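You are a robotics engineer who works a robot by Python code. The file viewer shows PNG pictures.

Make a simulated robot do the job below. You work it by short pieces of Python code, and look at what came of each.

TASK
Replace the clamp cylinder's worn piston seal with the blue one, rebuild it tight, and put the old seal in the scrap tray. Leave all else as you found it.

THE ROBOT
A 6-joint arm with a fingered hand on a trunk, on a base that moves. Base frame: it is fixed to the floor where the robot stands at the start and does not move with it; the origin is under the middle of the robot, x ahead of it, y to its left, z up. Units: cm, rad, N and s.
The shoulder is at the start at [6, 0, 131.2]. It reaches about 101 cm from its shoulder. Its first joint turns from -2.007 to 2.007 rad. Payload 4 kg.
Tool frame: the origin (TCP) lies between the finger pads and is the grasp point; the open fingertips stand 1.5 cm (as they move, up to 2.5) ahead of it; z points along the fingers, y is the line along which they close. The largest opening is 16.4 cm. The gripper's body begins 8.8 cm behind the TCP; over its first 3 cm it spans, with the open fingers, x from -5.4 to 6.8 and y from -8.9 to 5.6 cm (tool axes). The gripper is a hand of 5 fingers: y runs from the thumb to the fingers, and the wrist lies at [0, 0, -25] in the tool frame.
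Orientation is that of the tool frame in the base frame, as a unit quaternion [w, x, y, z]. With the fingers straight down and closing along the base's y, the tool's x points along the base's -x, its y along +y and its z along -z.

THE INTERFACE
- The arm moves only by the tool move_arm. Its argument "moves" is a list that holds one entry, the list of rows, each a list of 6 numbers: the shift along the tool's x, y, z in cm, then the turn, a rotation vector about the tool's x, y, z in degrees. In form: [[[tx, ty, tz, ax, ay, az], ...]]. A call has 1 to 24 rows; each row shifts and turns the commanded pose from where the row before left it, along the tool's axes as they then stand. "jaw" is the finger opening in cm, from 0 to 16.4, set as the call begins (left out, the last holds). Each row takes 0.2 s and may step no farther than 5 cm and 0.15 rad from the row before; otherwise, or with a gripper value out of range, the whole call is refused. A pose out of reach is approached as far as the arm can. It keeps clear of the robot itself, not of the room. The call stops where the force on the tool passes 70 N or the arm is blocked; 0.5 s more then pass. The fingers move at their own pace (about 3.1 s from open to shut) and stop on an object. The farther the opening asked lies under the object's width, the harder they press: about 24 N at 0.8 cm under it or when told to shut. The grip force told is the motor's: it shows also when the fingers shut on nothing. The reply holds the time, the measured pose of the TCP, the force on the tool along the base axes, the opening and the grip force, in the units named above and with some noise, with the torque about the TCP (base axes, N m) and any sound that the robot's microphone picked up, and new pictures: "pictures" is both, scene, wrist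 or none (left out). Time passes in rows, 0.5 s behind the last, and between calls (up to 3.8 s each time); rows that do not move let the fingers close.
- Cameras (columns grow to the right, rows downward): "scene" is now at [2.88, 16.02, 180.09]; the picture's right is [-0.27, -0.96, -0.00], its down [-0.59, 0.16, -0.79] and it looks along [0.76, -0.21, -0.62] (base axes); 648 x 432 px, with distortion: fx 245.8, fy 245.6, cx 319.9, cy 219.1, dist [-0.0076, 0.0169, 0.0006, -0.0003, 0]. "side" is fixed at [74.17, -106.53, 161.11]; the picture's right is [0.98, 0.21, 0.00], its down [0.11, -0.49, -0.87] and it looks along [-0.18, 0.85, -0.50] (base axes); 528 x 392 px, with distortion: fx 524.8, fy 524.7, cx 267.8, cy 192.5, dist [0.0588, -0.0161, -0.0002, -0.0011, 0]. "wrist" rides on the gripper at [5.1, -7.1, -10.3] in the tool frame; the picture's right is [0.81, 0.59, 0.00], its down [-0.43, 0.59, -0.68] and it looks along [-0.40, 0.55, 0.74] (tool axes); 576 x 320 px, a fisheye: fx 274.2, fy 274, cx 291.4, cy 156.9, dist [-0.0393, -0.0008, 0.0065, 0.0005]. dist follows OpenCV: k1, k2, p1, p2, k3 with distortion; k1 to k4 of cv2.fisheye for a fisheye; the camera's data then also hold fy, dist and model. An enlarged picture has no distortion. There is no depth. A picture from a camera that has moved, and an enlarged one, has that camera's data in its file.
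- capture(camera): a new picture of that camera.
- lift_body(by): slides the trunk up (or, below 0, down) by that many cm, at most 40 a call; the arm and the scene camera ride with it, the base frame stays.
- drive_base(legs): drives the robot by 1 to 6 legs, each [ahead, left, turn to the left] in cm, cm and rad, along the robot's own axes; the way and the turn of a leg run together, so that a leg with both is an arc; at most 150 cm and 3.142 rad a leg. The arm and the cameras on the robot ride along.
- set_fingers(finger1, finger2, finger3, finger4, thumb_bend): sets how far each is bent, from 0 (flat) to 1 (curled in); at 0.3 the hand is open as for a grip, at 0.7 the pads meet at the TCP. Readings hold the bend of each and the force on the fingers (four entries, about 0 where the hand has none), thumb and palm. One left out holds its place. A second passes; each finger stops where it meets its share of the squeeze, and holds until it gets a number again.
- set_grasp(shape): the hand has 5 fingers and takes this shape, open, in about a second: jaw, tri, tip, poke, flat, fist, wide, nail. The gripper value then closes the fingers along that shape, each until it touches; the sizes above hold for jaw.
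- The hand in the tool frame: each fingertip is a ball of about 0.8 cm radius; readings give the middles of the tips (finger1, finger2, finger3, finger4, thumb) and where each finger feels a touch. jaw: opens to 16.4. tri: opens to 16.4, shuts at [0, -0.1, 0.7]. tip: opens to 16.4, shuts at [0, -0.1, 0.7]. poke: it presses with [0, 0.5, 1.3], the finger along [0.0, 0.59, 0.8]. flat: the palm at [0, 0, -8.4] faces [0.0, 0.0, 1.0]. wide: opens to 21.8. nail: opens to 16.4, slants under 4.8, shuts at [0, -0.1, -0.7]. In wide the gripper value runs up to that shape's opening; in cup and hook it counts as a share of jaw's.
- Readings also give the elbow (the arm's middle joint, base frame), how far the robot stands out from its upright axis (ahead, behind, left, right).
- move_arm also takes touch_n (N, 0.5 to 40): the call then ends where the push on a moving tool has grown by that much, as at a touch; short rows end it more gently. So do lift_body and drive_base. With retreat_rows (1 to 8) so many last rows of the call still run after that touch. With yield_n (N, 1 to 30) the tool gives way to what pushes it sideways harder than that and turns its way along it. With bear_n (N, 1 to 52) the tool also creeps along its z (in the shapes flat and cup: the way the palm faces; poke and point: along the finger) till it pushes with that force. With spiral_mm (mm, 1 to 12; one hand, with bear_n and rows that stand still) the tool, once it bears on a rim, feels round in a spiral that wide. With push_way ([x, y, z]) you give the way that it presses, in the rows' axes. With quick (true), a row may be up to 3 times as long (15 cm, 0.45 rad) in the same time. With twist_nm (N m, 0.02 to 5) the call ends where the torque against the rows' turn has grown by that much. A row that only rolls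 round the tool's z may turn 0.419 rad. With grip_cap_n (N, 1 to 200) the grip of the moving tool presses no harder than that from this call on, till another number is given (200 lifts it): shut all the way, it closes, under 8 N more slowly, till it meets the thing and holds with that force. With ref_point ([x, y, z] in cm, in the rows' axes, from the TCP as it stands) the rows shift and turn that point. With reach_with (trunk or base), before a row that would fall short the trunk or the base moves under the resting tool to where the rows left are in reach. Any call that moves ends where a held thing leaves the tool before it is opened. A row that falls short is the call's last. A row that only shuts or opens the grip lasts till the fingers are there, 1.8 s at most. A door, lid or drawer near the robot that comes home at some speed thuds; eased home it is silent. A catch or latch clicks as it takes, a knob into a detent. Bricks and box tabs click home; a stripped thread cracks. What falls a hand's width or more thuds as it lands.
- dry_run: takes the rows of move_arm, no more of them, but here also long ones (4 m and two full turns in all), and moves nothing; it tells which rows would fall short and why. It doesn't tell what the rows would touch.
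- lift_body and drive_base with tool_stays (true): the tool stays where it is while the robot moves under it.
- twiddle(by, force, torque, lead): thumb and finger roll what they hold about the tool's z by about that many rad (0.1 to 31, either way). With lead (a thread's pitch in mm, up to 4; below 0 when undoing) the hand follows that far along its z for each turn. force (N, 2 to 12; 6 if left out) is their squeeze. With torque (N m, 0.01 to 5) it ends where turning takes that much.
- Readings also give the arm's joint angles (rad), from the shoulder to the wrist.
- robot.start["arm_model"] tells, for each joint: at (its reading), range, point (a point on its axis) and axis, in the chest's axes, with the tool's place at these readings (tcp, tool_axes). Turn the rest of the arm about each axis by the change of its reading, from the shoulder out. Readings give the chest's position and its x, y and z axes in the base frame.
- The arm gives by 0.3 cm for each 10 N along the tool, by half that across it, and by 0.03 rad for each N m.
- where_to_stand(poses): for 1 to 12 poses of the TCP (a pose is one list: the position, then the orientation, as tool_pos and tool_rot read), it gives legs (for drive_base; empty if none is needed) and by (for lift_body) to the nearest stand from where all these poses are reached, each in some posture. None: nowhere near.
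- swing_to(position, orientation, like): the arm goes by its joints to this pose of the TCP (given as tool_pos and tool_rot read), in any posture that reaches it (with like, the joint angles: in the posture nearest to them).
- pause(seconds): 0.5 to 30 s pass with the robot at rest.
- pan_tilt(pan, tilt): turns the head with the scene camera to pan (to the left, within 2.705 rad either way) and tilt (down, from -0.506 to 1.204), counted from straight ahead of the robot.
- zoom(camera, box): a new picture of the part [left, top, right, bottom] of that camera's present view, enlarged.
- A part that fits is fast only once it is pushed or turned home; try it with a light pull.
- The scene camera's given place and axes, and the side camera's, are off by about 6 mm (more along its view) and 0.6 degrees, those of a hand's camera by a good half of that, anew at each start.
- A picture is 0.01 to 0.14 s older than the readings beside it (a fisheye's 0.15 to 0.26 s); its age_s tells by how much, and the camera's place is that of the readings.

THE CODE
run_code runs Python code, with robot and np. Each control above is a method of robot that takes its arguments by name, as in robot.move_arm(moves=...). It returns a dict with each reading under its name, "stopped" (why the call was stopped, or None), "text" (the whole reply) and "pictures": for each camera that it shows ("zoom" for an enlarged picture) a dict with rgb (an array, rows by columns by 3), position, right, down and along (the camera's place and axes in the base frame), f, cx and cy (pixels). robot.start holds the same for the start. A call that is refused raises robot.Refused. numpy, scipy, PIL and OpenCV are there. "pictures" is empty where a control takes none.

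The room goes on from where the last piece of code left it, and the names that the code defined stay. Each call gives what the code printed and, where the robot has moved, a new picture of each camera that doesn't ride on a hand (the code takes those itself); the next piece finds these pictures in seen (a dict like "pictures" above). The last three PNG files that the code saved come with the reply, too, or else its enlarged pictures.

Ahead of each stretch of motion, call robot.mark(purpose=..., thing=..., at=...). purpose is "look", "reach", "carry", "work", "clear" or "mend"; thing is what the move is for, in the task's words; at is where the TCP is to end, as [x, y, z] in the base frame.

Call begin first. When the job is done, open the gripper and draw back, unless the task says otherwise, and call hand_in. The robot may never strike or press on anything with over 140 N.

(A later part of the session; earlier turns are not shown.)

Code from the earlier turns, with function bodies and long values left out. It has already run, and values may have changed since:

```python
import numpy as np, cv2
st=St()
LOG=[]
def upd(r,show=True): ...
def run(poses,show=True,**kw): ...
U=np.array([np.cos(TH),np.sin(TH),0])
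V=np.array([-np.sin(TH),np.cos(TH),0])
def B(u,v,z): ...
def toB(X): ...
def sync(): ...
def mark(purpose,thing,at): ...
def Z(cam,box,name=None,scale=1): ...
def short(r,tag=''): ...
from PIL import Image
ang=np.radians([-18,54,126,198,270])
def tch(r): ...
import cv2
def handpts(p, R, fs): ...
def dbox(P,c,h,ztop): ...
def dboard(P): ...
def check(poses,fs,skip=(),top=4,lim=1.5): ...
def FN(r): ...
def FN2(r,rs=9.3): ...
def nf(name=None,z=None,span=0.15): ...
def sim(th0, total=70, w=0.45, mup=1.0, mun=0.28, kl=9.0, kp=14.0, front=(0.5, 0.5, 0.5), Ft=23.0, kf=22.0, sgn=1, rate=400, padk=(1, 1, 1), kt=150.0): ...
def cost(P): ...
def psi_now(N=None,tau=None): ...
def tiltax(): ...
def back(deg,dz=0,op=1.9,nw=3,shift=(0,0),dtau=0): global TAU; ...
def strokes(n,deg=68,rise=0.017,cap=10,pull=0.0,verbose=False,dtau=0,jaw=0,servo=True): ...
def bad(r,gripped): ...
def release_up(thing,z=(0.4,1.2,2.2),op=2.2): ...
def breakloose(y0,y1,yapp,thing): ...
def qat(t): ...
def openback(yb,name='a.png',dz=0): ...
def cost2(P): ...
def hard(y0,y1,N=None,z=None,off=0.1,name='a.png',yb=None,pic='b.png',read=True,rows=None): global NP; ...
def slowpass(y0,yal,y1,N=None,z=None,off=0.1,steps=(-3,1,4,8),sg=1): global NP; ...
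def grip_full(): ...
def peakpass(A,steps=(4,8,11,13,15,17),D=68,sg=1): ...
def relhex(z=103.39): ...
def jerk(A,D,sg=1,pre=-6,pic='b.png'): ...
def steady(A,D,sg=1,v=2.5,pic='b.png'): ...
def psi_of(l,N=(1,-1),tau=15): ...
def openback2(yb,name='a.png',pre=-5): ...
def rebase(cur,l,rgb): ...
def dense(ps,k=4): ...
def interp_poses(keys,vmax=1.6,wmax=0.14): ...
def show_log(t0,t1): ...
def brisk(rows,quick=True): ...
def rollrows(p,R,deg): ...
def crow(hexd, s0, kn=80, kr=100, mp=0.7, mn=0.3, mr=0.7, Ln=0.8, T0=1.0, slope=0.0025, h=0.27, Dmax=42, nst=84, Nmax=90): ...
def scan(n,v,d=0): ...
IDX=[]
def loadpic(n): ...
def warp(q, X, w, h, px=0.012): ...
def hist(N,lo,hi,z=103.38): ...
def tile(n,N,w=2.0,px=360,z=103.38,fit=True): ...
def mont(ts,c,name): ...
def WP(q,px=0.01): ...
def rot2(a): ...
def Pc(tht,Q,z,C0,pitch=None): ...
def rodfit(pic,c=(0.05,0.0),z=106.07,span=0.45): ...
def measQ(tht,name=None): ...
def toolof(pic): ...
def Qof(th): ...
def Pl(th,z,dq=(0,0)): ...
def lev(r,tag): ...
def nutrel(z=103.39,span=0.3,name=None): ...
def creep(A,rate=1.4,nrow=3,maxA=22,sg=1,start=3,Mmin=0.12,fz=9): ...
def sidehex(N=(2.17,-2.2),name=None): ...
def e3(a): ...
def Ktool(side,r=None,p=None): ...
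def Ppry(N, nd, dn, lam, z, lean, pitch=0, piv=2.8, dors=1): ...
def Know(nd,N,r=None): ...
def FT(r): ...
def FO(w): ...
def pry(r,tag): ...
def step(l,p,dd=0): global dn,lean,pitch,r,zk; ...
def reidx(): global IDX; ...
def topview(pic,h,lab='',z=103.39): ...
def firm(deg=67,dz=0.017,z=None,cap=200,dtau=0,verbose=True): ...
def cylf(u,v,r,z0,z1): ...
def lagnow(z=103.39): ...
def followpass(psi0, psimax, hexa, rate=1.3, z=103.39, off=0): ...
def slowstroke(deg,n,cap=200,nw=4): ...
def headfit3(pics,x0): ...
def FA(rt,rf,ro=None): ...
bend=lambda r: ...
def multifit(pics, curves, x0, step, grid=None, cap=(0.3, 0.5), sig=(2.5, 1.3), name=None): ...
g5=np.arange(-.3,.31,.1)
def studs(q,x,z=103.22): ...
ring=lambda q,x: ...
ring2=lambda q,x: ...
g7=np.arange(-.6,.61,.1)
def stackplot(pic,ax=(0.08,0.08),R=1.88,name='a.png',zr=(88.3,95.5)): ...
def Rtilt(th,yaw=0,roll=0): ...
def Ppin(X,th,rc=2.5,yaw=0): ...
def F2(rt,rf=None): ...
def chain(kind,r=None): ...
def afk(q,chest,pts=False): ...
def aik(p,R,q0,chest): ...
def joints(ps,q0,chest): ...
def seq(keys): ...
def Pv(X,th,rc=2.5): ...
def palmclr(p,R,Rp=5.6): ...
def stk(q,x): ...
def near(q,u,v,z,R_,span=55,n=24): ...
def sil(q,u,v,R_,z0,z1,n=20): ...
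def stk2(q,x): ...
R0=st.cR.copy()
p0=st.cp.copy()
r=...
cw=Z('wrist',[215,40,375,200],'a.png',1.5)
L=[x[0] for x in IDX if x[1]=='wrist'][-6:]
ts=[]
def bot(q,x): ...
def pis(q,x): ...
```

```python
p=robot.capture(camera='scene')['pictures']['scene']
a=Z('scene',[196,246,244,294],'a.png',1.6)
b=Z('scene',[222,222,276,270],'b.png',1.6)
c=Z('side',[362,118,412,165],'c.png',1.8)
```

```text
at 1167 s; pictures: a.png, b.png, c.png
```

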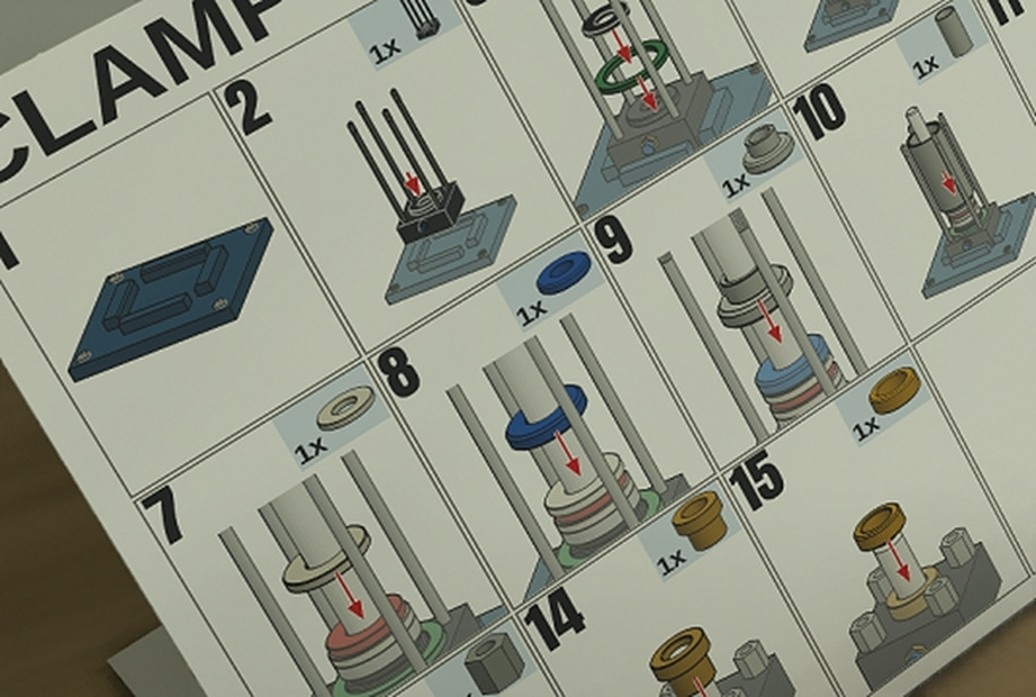

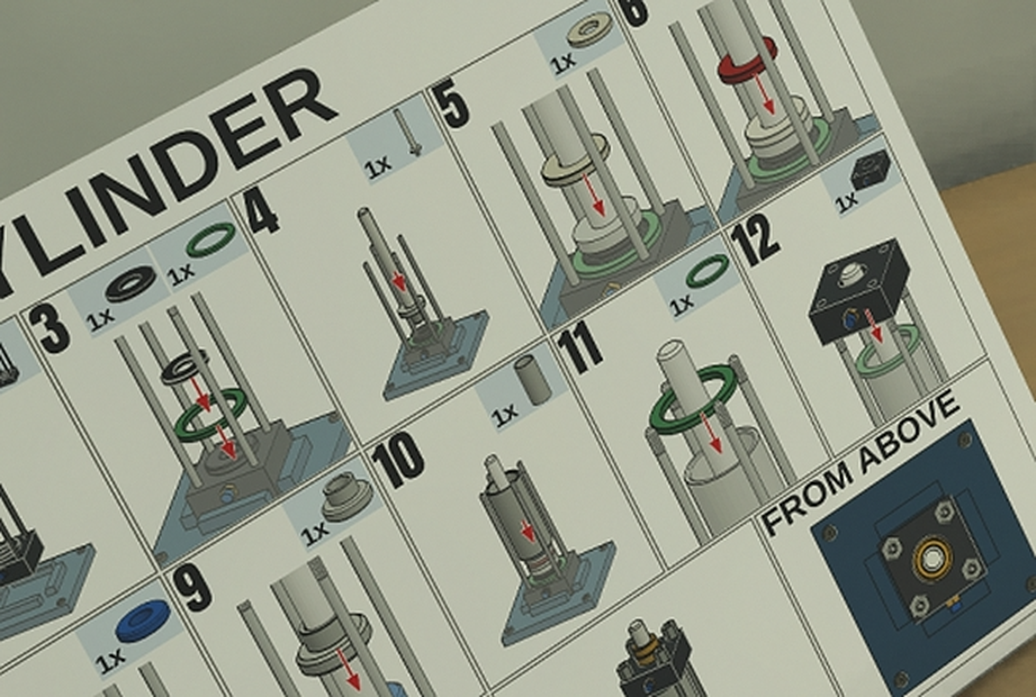

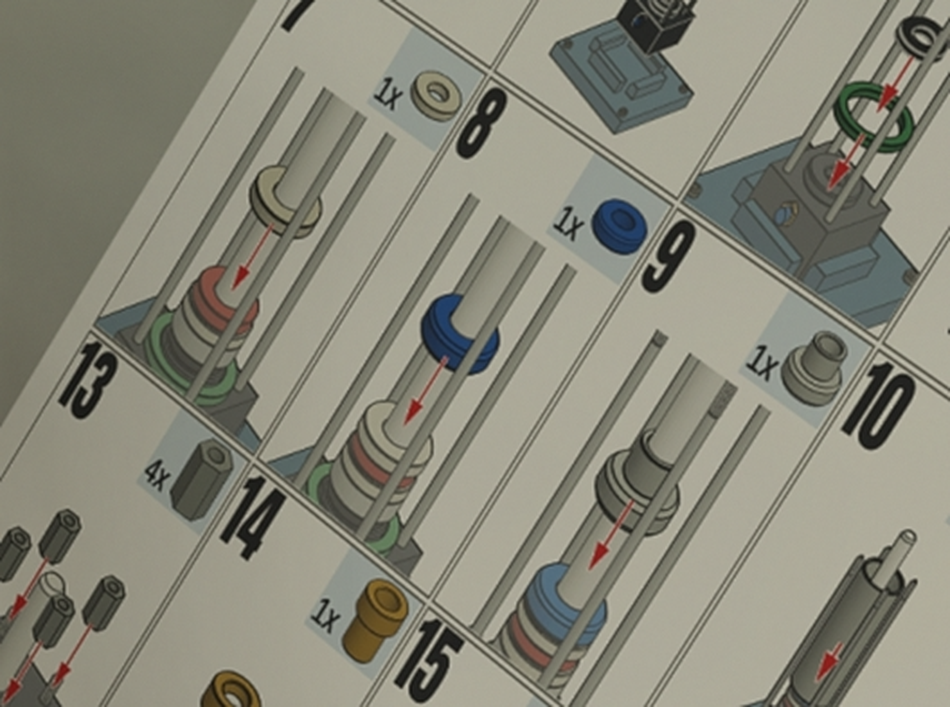

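```python
PF=Pv((0.05,0.15,94.72),45,rc=1.85)
mark('reach','upper piston half',PF[0])
r=upd(robot.set_fingers(finger2=bend(3.0),thumb_bend=bend(3.0)),False); short(r); tch(r)
r=run(interp_poses([PF],vmax=0.5),grip_cap_n=200,show=False); short(r); tch(r); print(r['fingertips'],r['bend'])
cw=Z('wrist',[195,20,395,220],None); cs=Z('side',[290,216,342,266],None)
print(multifit([cw,cs],pis,(0.05,-0.1,0.2),0.04,[g5,g5,g5],name='a.png'),toB(toolof(cw)[0]),toB(st.cp))
```

```text
t=1167.8 B=[ 0.14  0.   94.87] F=[0.3, 1.4, -0.3] Mz=0.0 w=9.91 g=0.3 ff=[0.1, 0.5, 0.0] 
      |3: F0.5 r9.53 l0.27 z0.34 (in4.49 lat0.53 dn-7.73)
 t=1168.7 B=[ 0.19  0.37 95.53] F=[-0.4, 0.6, 0.0] Mz=-0.03 w=9.91 g=0.0 ff=[0.0, 0.1, 0.0] 
[[11.34, -3.61, -1.17], [1.51, 2.6, 0.9], [-5.82, 7.55, 0.34], [-11.35, -3.26, -1.08], [0.01, -3.17, 0.62]] [0.0, 0.59, 0.26, 0.0, 0.59]
(array([0.114, 0.066, 0.043]), np.float64(0.459)) [ 0.277  0.433 95.393] [ 0.05   0.241 95.619]
at 1169 s; pictures: scene, side, a.png
```

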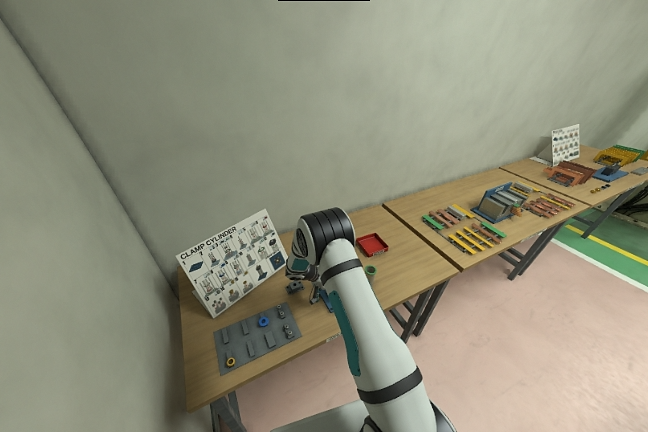

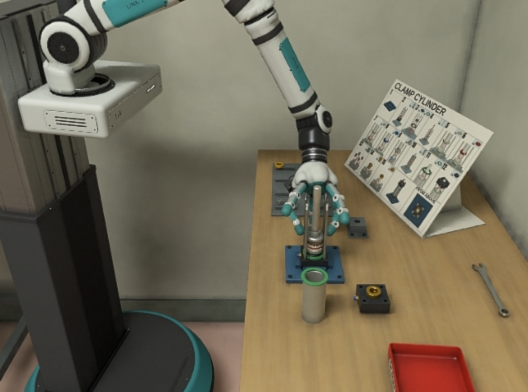

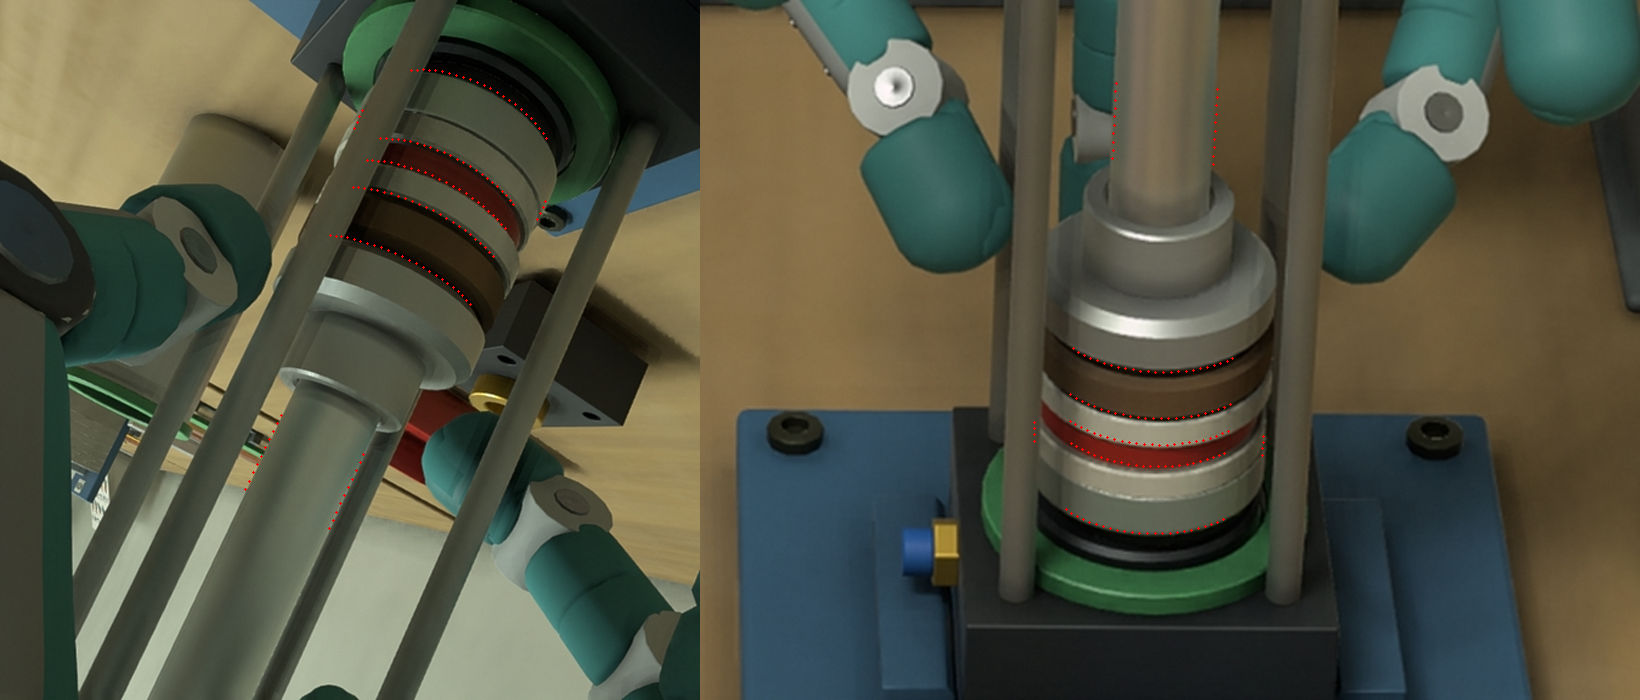

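```python
R0=st.cR.copy(); r=run([(st.cp-0.15*U-0.08*V,R0)],show=False)
mark('work','upper piston half',st.cp+[0,0,1])
r=upd(robot.set_fingers(finger2=bend(0.9),finger3=0.3,thumb_bend=bend(1.55)),False); short(r); tch(r); print(r['fingertips'],r['bend'])
p0=st.cp.copy()
r=run([(p0,R0)]*2+[(p0+[0,0,z],R0) for z in (0.15,0.35,0.6,0.6,0.6)],show=False); short(r); tch(r); print(r['fingertips'],r['bend'],r.get('mean force'))
cw=Z('wrist',[215,20,375,180],'a.png',1.5); cs=Z('side',[296,222,336,262],'b.png',1.5)
```

```text
t=1170.5 B=[-0.09  0.12 95.67] F=[-2.5, -0.8, 3.0] Mz=0.12 w=10.09 g=9.1 ff=[8.0, 1.3, 9.0] 
      |2: F8.0 r2.45 l0.23 z1.20 (in-0.01 lat-0.50 dn0.39) |3: F1.3 r9.04 l0.03 z0.69 (in4.12 lat0.03 dn-7.41) |5: F9.0 r1.58 l0.01 z0.65 (in-0.72 lat0.36 dn-2.12)
[[11.34, -3.61, -1.17], [1.25, 2.12, 1.2], [-5.34, 7.3, 0.69], [-11.35, -3.26, -1.08], [0.01, -1.58, 0.65]] [0.0, 0.6, 0.3, 0.0, 0.66]
 t=1172.2 B=[-0.13  0.12 96.14] F=[-0.8, -1.9, -0.8] Mz=0.11 w=10.1 g=6.7 ff=[6.6, 0.1, 7.4] 
      |2: F6.6 r2.34 l-0.29 z1.32 (in-0.00 lat-0.49 dn0.53) |5: F7.4 r1.54 l-0.03 z0.66 (in-0.68 lat0.60 dn-2.28)
[[11.34, -3.61, -1.17], [1.61, 1.72, 1.32], [-5.34, 7.3, 0.69], [-11.35, -3.26, -1.08], [-0.03, -1.54, 0.66]] [0.0, 0.6, 0.3, 0.0, 0.66] [-0.49, -2.18, -1.55]
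at 1172 s; pictures: scene, side, a.png, b.png
```

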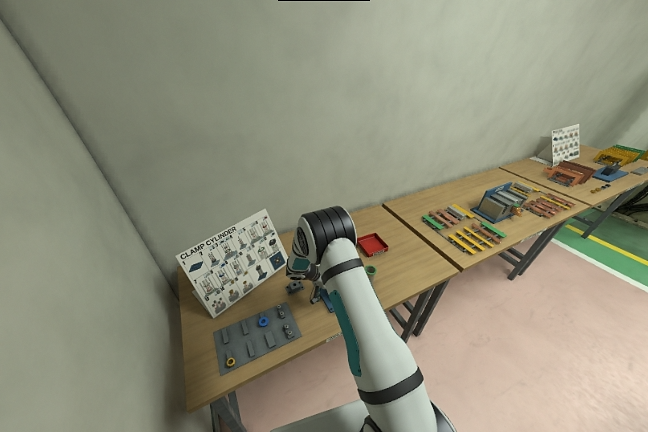

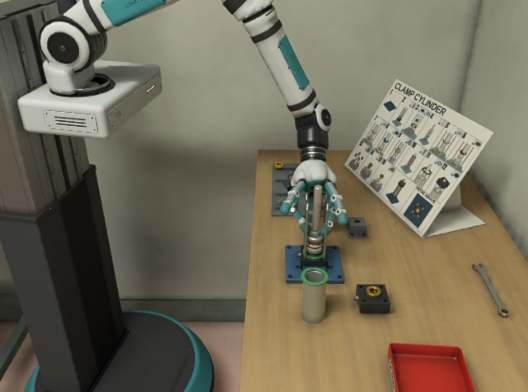

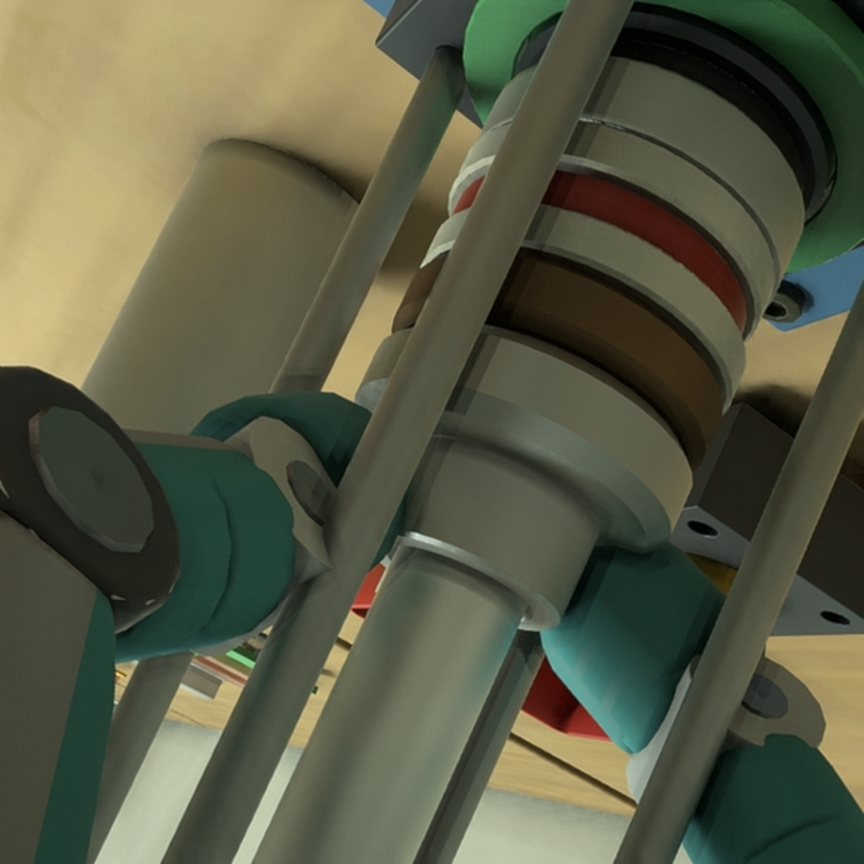

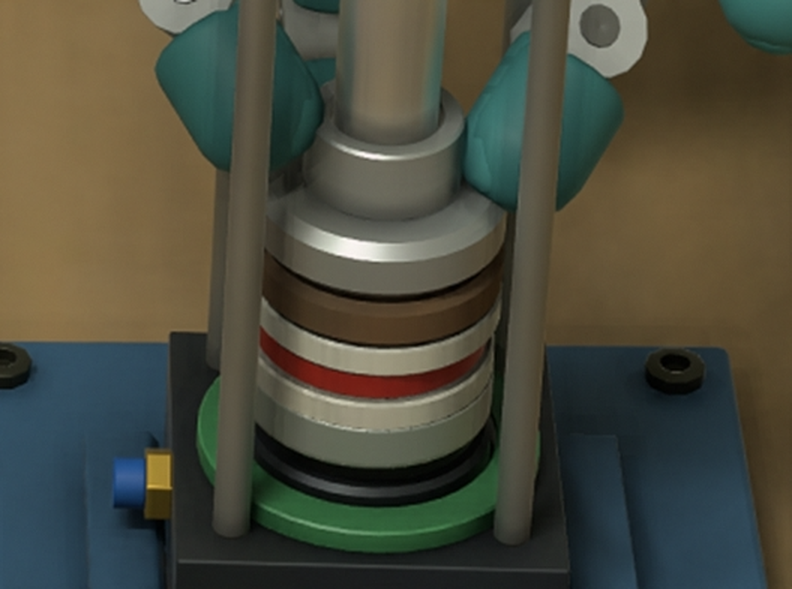

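```python
PF=Pv((0.05,0.2,93.2),44.5,rc=2.5)
mark('mend','upper piston half',PF[0])
r=upd(robot.set_fingers(finger2=bend(3.3),finger3=0.2,thumb_bend=bend(3.2)),False); short(r); tch(r)
r=run(interp_poses([PF],vmax=0.6),show=False); short(r); tch(r); print(r['fingertips'],r['bend'])
cw=Z('wrist',[195,20,395,220],None); cs=Z('side',[290,216,342,266],None)
x,s_=multifit([cw,cs],pis,(0.05,-0.1,0.2),0.04,[g5,g5,g5],name='a.png'); t=toB(toolof(cw)[0]); print(x,s_,t,toB(st.cp))
def pinchat(pic,rc=2.5):
    p,R=toolof(pic); d=rc*np.cos(np.radians(72)); return toB(p+R@np.array([d*np.cos(ang[0]),d*np.sin(ang[0]),0.7]))
print('pinch - axis, height in stack',(pinchat(cw)-x).round(2))
```

```text
t=1173.5 B=[-0.03  0.2  96.15] F=[-0.6, -0.6, 0.0] Mz=-0.02 w=9.89 g=0.0 ff=[0.0, 0.0, 0.1] 
 t=1174.9 B=[ 0.17  0.2  94.37] F=[-1.4, -0.2, 0.9] Mz=0.01 w=9.89 g=1.2 ff=[0.0, 0.4, 0.0] 
      |3: F0.4 r10.23 l-0.04 z-0.08 (in5.07 lat0.84 dn-7.49) |4: F0.9 r11.80 l-0.41 z-1.08 (in6.61 lat-0.47 dn-6.60)
[[11.34, -3.61, -1.17], [2.01, 2.72, 0.64], [-5.98, 8.3, -0.08], [-11.35, -3.26, -1.08], [0.0, -3.29, 0.76]] [0.0, 0.57, 0.2, 0.0, 0.58]
[0.028 0.125 0.073] 0.456 [ 0.191  0.404 94.157] [ 0.05   0.14  94.241]
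pinch - axis, height in stack [ 0.17  0.33 93.04]
at 1175 s; pictures: scene, side, a.png
```

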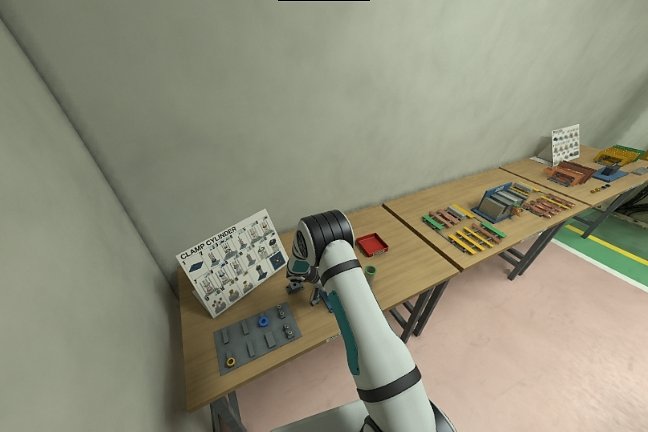

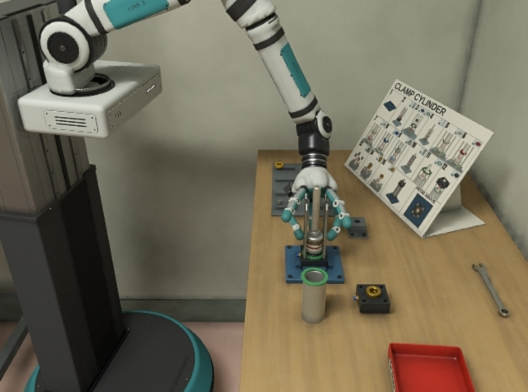

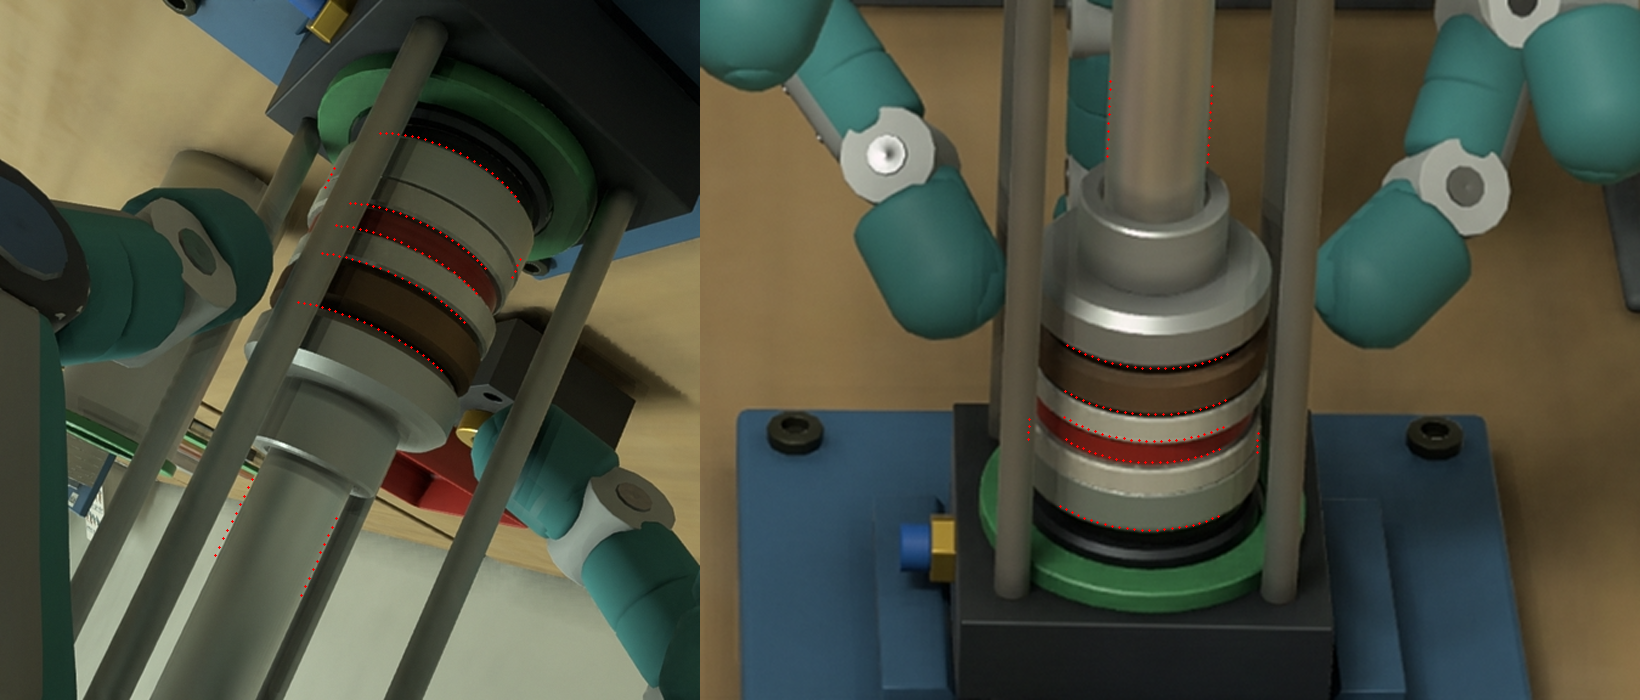

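```python
R0=st.cR.copy(); r=run([(st.cp-0.14*U-0.1*V+[0,0,0.05],R0)],show=False)
mark('work','upper piston half',st.cp+[0,0,1])
r=upd(robot.set_fingers(finger2=bend(1.5),finger3=0.25,thumb_bend=bend(2.25)),False); short(r); tch(r); print(r['fingertips'],r['bend'])
p0=st.cp.copy()
r=run([(p0+[0,0,z],R0) for z in (0,0.2,0.45,0.7,0.7,0.7)],show=False); short(r); tch(r); print(r['fingertips'],r['bend'],r.get('mean force'))
cw=Z('wrist',[215,40,375,200],'a.png',1.5); cs=Z('side',[296,222,336,262],'b.png',1.5)
```

```text
t=1176.9 B=[ 0.11  0.13 94.33] F=[1.8, 2.2, 0.0] Mz=0.02 w=9.94 g=4.7 ff=[3.9, 2.0, 2.9] 
      |2: F3.9 r2.46 l0.03 z1.13 (in0.34 lat-0.06 dn-0.17) |3: F2.0 r9.47 l-0.02 z0.44 (in4.35 lat0.72 dn-8.03) |4: F1.0 r11.82 l-0.35 z-1.01 (in6.63 lat-0.54 dn-6.69) |5: F2.9 r2.54 l0.02 z0.67 (in0.57 lat0.08 dn0.04)
[[11.34, -3.61, -1.17], [1.42, 2.01, 1.13], [-5.55, 7.67, 0.44], [-11.35, -3.32, -1.01], [0.02, -2.54, 0.67]] [0.0, 0.6, 0.27, 0.0, 0.62]
 t=1178.4 B=[-0.01  0.08 94.89] F=[1.1, 0.0, -1.7] Mz=-0.01 w=9.95 g=5.7 ff=[4.7, 1.4, 4.5] 
      |2: F4.7 r2.53 l-0.08 z1.16 (in0.45 lat-0.13 dn-0.18) |3: F1.4 r9.30 l-0.02 z0.46 (in4.40 lat0.70 dn-7.99) |4: F0.3 r11.65 l-0.29 z-0.95 (in6.63 lat-0.31 dn-6.60) |5: F4.5 r2.54 l0.02 z0.67 (in0.46 lat0.08 dn0.06)
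[[11.34, -3.61, -1.17], [1.55, 2.0, 1.16], [-5.45, 7.54, 0.46], [-11.17, -3.32, -0.95], [0.02, -2.54, 0.67]] [0.0, 0.6, 0.28, 0.02, 0.63] [0.82, 1.05, -2.67]
at 1179 s; pictures: scene, side, a.png, b.png
```

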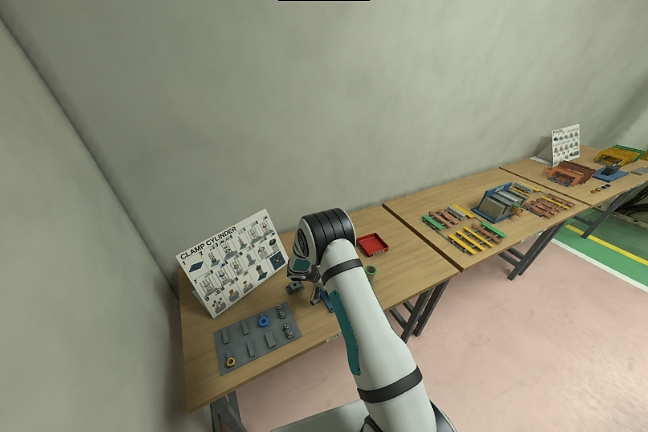

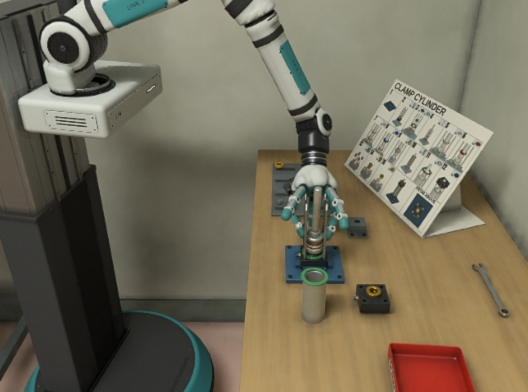

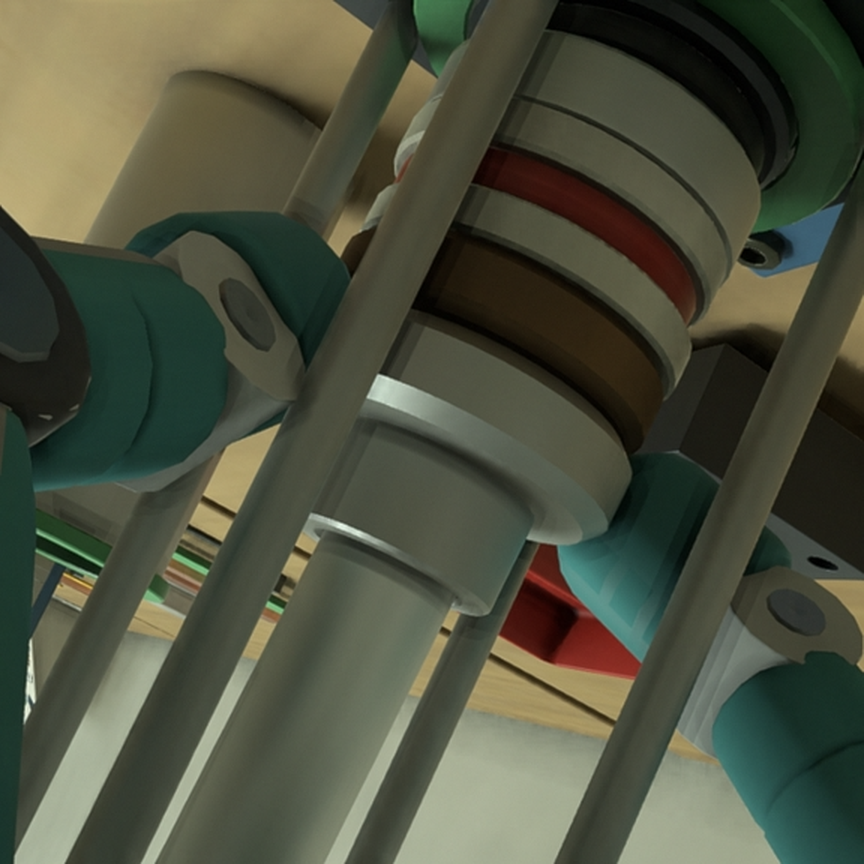

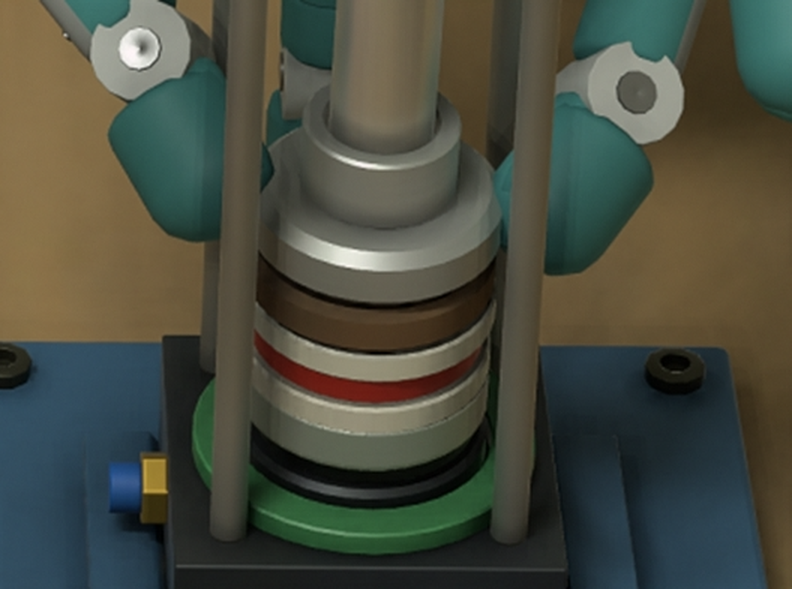

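```python
mark('mend','upper piston half',st.cp+[0,0,-0.85])
r=upd(robot.set_fingers(finger2=bend(3.0),finger3=0.0,thumb_bend=bend(2.95)),False); short(r); tch(r)
PF=Pv((-0.07,0.15,93.12),46,rc=2.5)
r=run(interp_poses([PF],vmax=0.45),show=False); short(r); tch(r)
cw=Z('wrist',[195,20,395,220],None); cs=Z('side',[290,216,342,266],None)
x,s_=multifit([cw,cs],pis,(0.05,0,0.1),0.04,[g5,g5,g5]); print(x,s_,'pinch - axis, height in stack',(pinchat(cw)-x).round(2))
mark('work','upper piston half',st.cp+[0,0,1])
r=upd(robot.set_fingers(finger2=0.78,thumb_bend=bend(2.0)),False); short(r); tch(r); print(r['fingertips'],r['bend'])
cw=Z('wrist',[215,40,375,200],'a.png',1.5); cs=Z('side',[296,222,336,262],'b.png',1.5)
```

```text
t=1179.9 B=[-0.01  0.07 94.94] F=[0.1, 0.0, 0.3] Mz=0.0 w=9.92 g=0.1 ff=[0.0, 0.0, 0.1] 
 t=1180.8 B=[ 0.07  0.23 94.17] F=[-0.1, -0.8, -0.3] Mz=-0.01 w=9.93 g=0.2 ff=[0.0, 0.2, 0.0] 
[-0.11  -0.105  0.139] 0.433 pinch - axis, height in stack [ 0.03  0.17 92.81]
 t=1181.8 B=[-0.2   0.17 94.16] F=[-1.8, 0.6, -0.4] Mz=0.06 w=10.06 g=12.2 ff=[9.0, 1.7, 14.2] 
      |2: F9.0 r3.01 l0.26 z0.88 (in0.46 lat-0.16 dn-0.15) |3: F1.7 r11.67 l-0.01 z-1.04 (in6.19 lat0.68 dn-6.48) |5: F14.2 r1.79 l0.06 z0.70 (in0.31 lat-0.00 dn-0.09)
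[[11.34, -3.61, -1.17], [1.56, 2.59, 0.88], [-6.85, 9.45, -1.04], [-11.17, -3.32, -0.95], [0.06, -1.79, 0.7]] [0.0, 0.58, 0.01, 0.03, 0.65]
at 1182 s; pictures: scene, side, a.png, b.png
```

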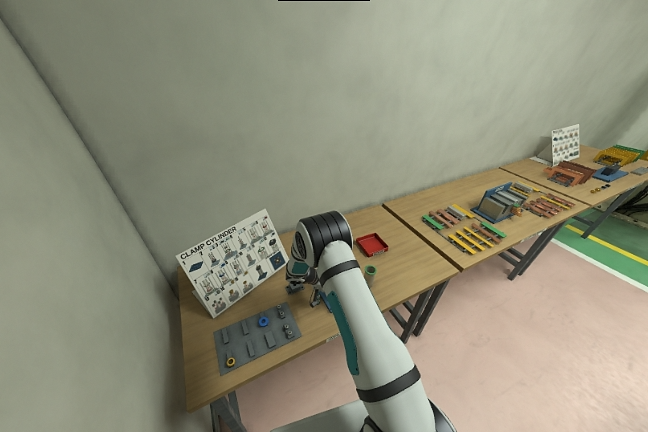

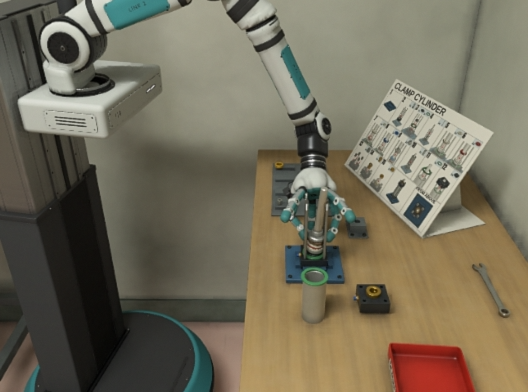

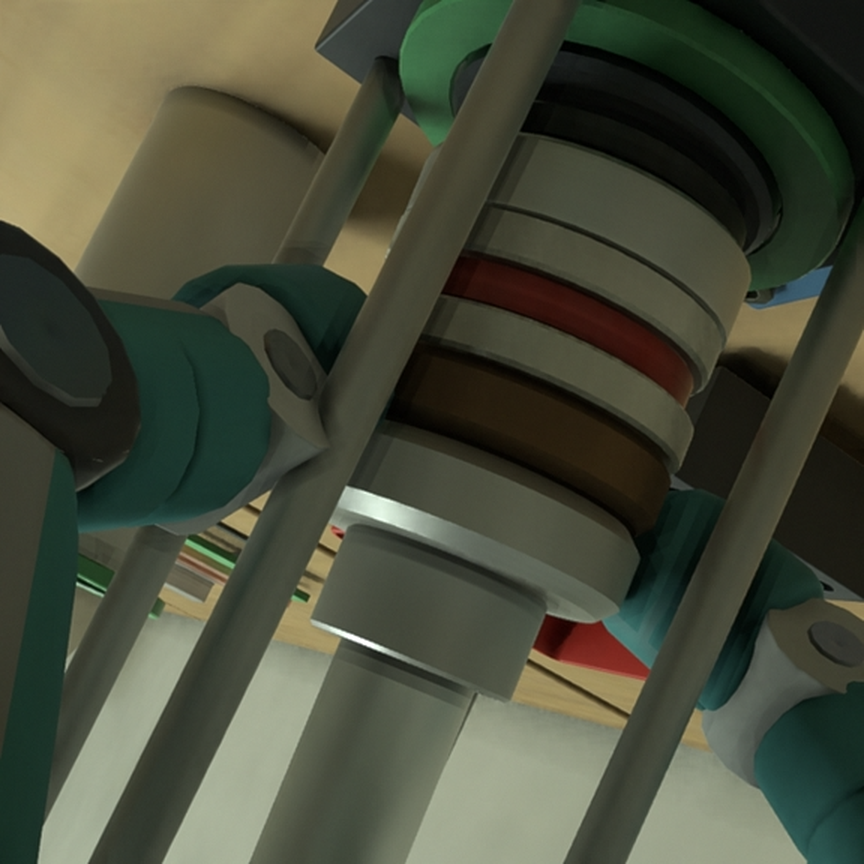

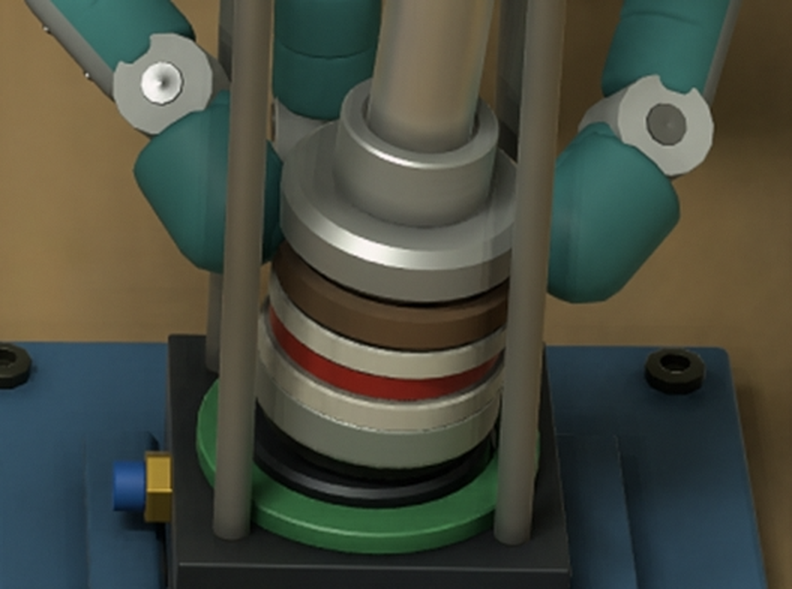

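```python
R0=st.cR.copy(); p0=st.cp.copy()-0.55*U
r=run([(st.cp-0.3*U,R0),(p0,R0)]+[(p0+[0,0,z],R0) for z in (0.25,0.6,0.6,0.6)],show=False); short(r); tch(r); print(r['fingertips'],r['bend'],r.get('mean force'))
cw=Z('wrist',[215,40,375,200],'a.png',1.5); cs=Z('side',[296,222,336,262],'b.png',1.5); c3=Z('side',[280,175,356,290],'c.png',1.3)
```

```text
t=1183.6 B=[-0.53  0.03 94.57] F=[1.2, -0.7, -4.3] Mz=0.09 w=10.06 g=10.7 ff=[9.3, 1.9, 10.0] 
      |2: F9.3 r3.23 l0.16 z1.07 (in0.45 lat-0.02 dn-0.15) |3: F1.9 r11.42 l-0.05 z-0.90 (in6.00 lat0.87 dn-6.73) |5: F10.0 r1.52 l0.03 z0.43 (in0.50 lat0.04 dn0.06)
[[11.34, -3.61, -1.17], [1.77, 2.71, 1.07], [-6.67, 9.27, -0.9], [-11.17, -3.32, -0.95], [0.03, -1.52, 0.43]] [0.0, 0.57, 0.1, 0.03, 0.65] [1.1, 0.27, -3.83]
at 1184 s; pictures: scene, side, a.png, b.png, c.png
```

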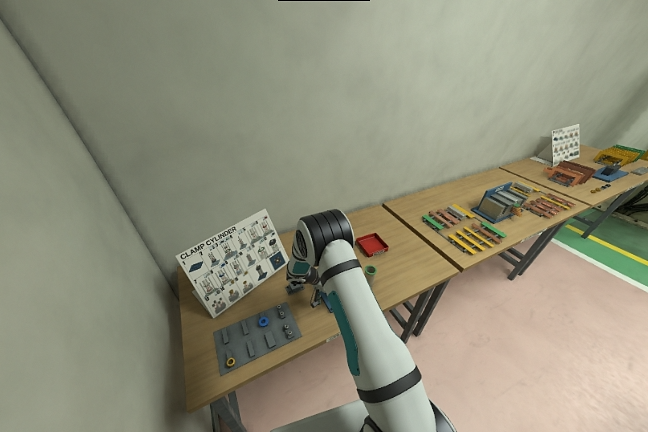

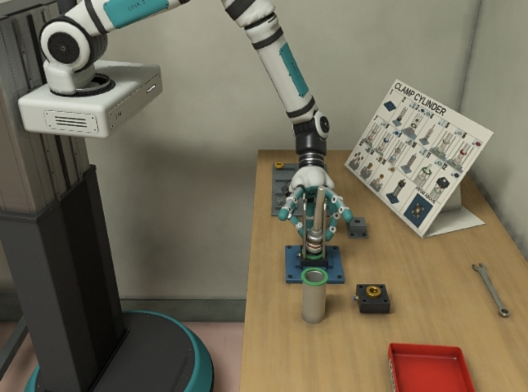

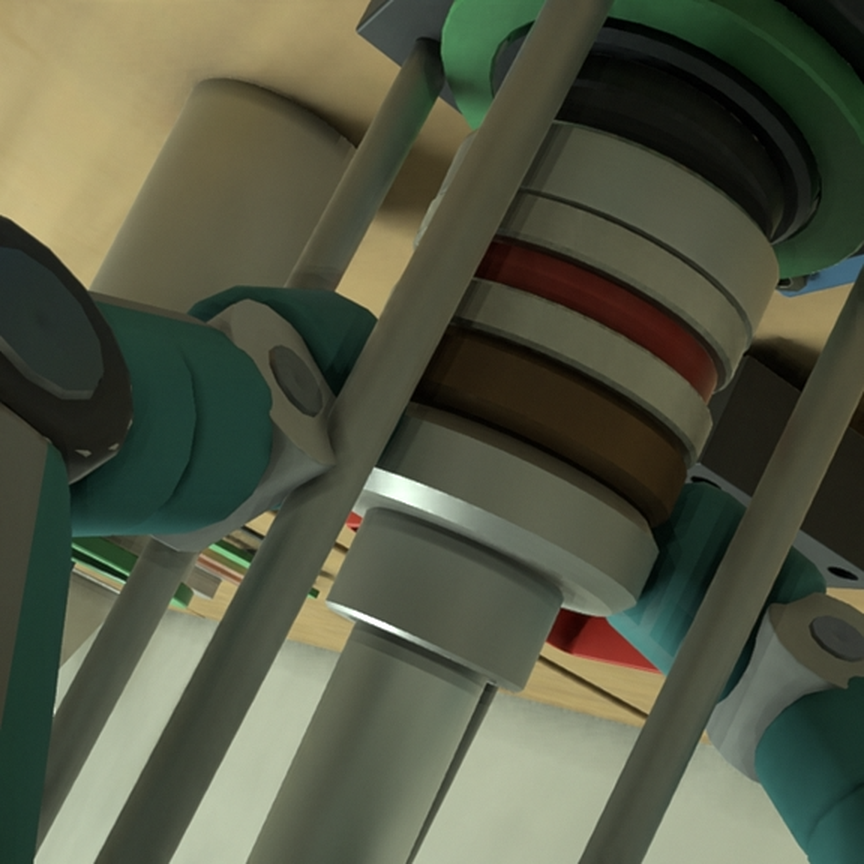

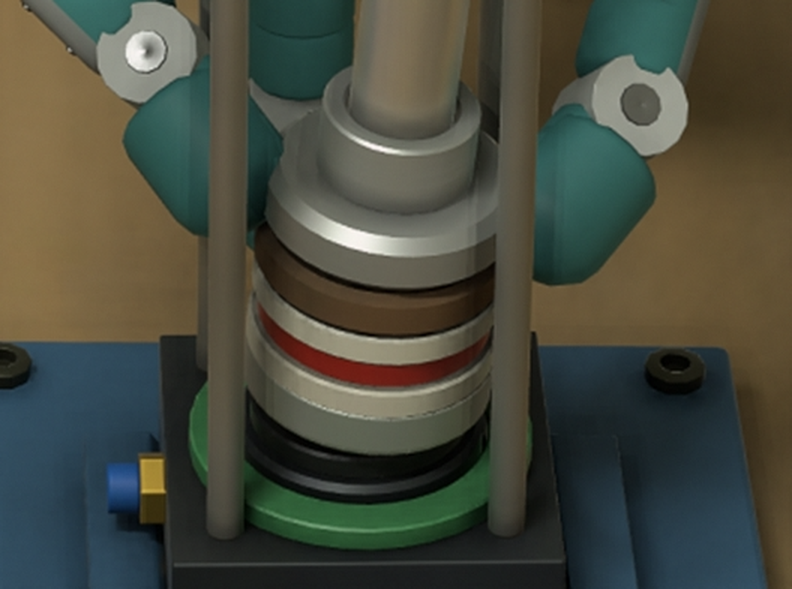

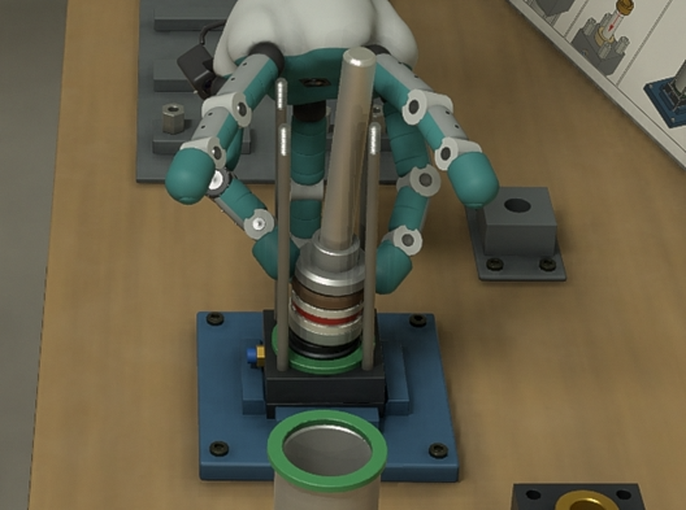

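```python
mark('mend','upper piston half',B(0,0.15,94.5))
R0=st.cR.copy(); p0=st.cp.copy()
r=run([(p0+[0,0,-0.3]+0.08*U,R0),(p0+[0,0,-0.6]+0.15*U,R0)],show=False); short(r); tch(r)
r=upd(robot.set_fingers(finger2=bend(3.5),finger3=0.0,finger4=0.0,thumb_bend=bend(3.0)),False); short(r); tch(r); print(r['fingertips'])
PF=Pv((-0.05,0.15,93.65),46.5,rc=2.5)
r=run(interp_poses([PF],vmax=0.45),show=False); short(r); tch(r); print(r['fingertips'])
cw=Z('wrist',[195,20,395,220],None); cs=Z('side',[290,216,342,266],None)
x,s_=multifit([cw,cs],pis,(0.05,0,0.1),0.04,[g5,g5,g5],name='a.png'); print(x,s_,'pinch - axis, height in stack',(pinchat(cw)-x).round(2))
```

```text
t=1184.5 B=[-0.33  0.24 94.22] F=[2.9, 3.0, 3.9] Mz=0.07 w=9.97 g=0.5 ff=[0.1, 0.9, 0.0] 
      |3: F0.9 r11.57 l0.12 z-0.95 (in6.08 lat0.68 dn-6.47)
 t=1185.9 B=[-0.44  0.19 94.02] F=[0.7, 1.2, -0.1] Mz=-0.01 w=9.91 g=0.5 ff=[0.1, 1.4, 0.0] 
      |3: F1.4 r11.68 l0.61 z-1.13 (in6.20 lat0.21 dn-6.46)
[[11.34, -3.61, -1.17], [2.01, 3.05, 0.68], [-7.36, 9.09, -1.13], [-11.2, -3.59, -1.13], [-0.04, -3.08, 0.59]]
 t=1186.8 B=[-0.08  0.15 94.82] F=[-0.7, 0.9, -0.2] Mz=-0.04 w=9.91 g=0.1 ff=[0.1, 0.2, 0.0] 
[[11.34, -3.61, -1.17], [2.01, 3.05, 0.68], [-6.9, 9.75, -1.18], [-11.2, -3.59, -1.13], [-0.04, -3.08, 0.59]]
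[-0.023  0.007  0.168] 0.436 pinch - axis, height in stack [ 0.08  0.2  93.31]
at 1187 s; pictures: scene, side, a.png
```

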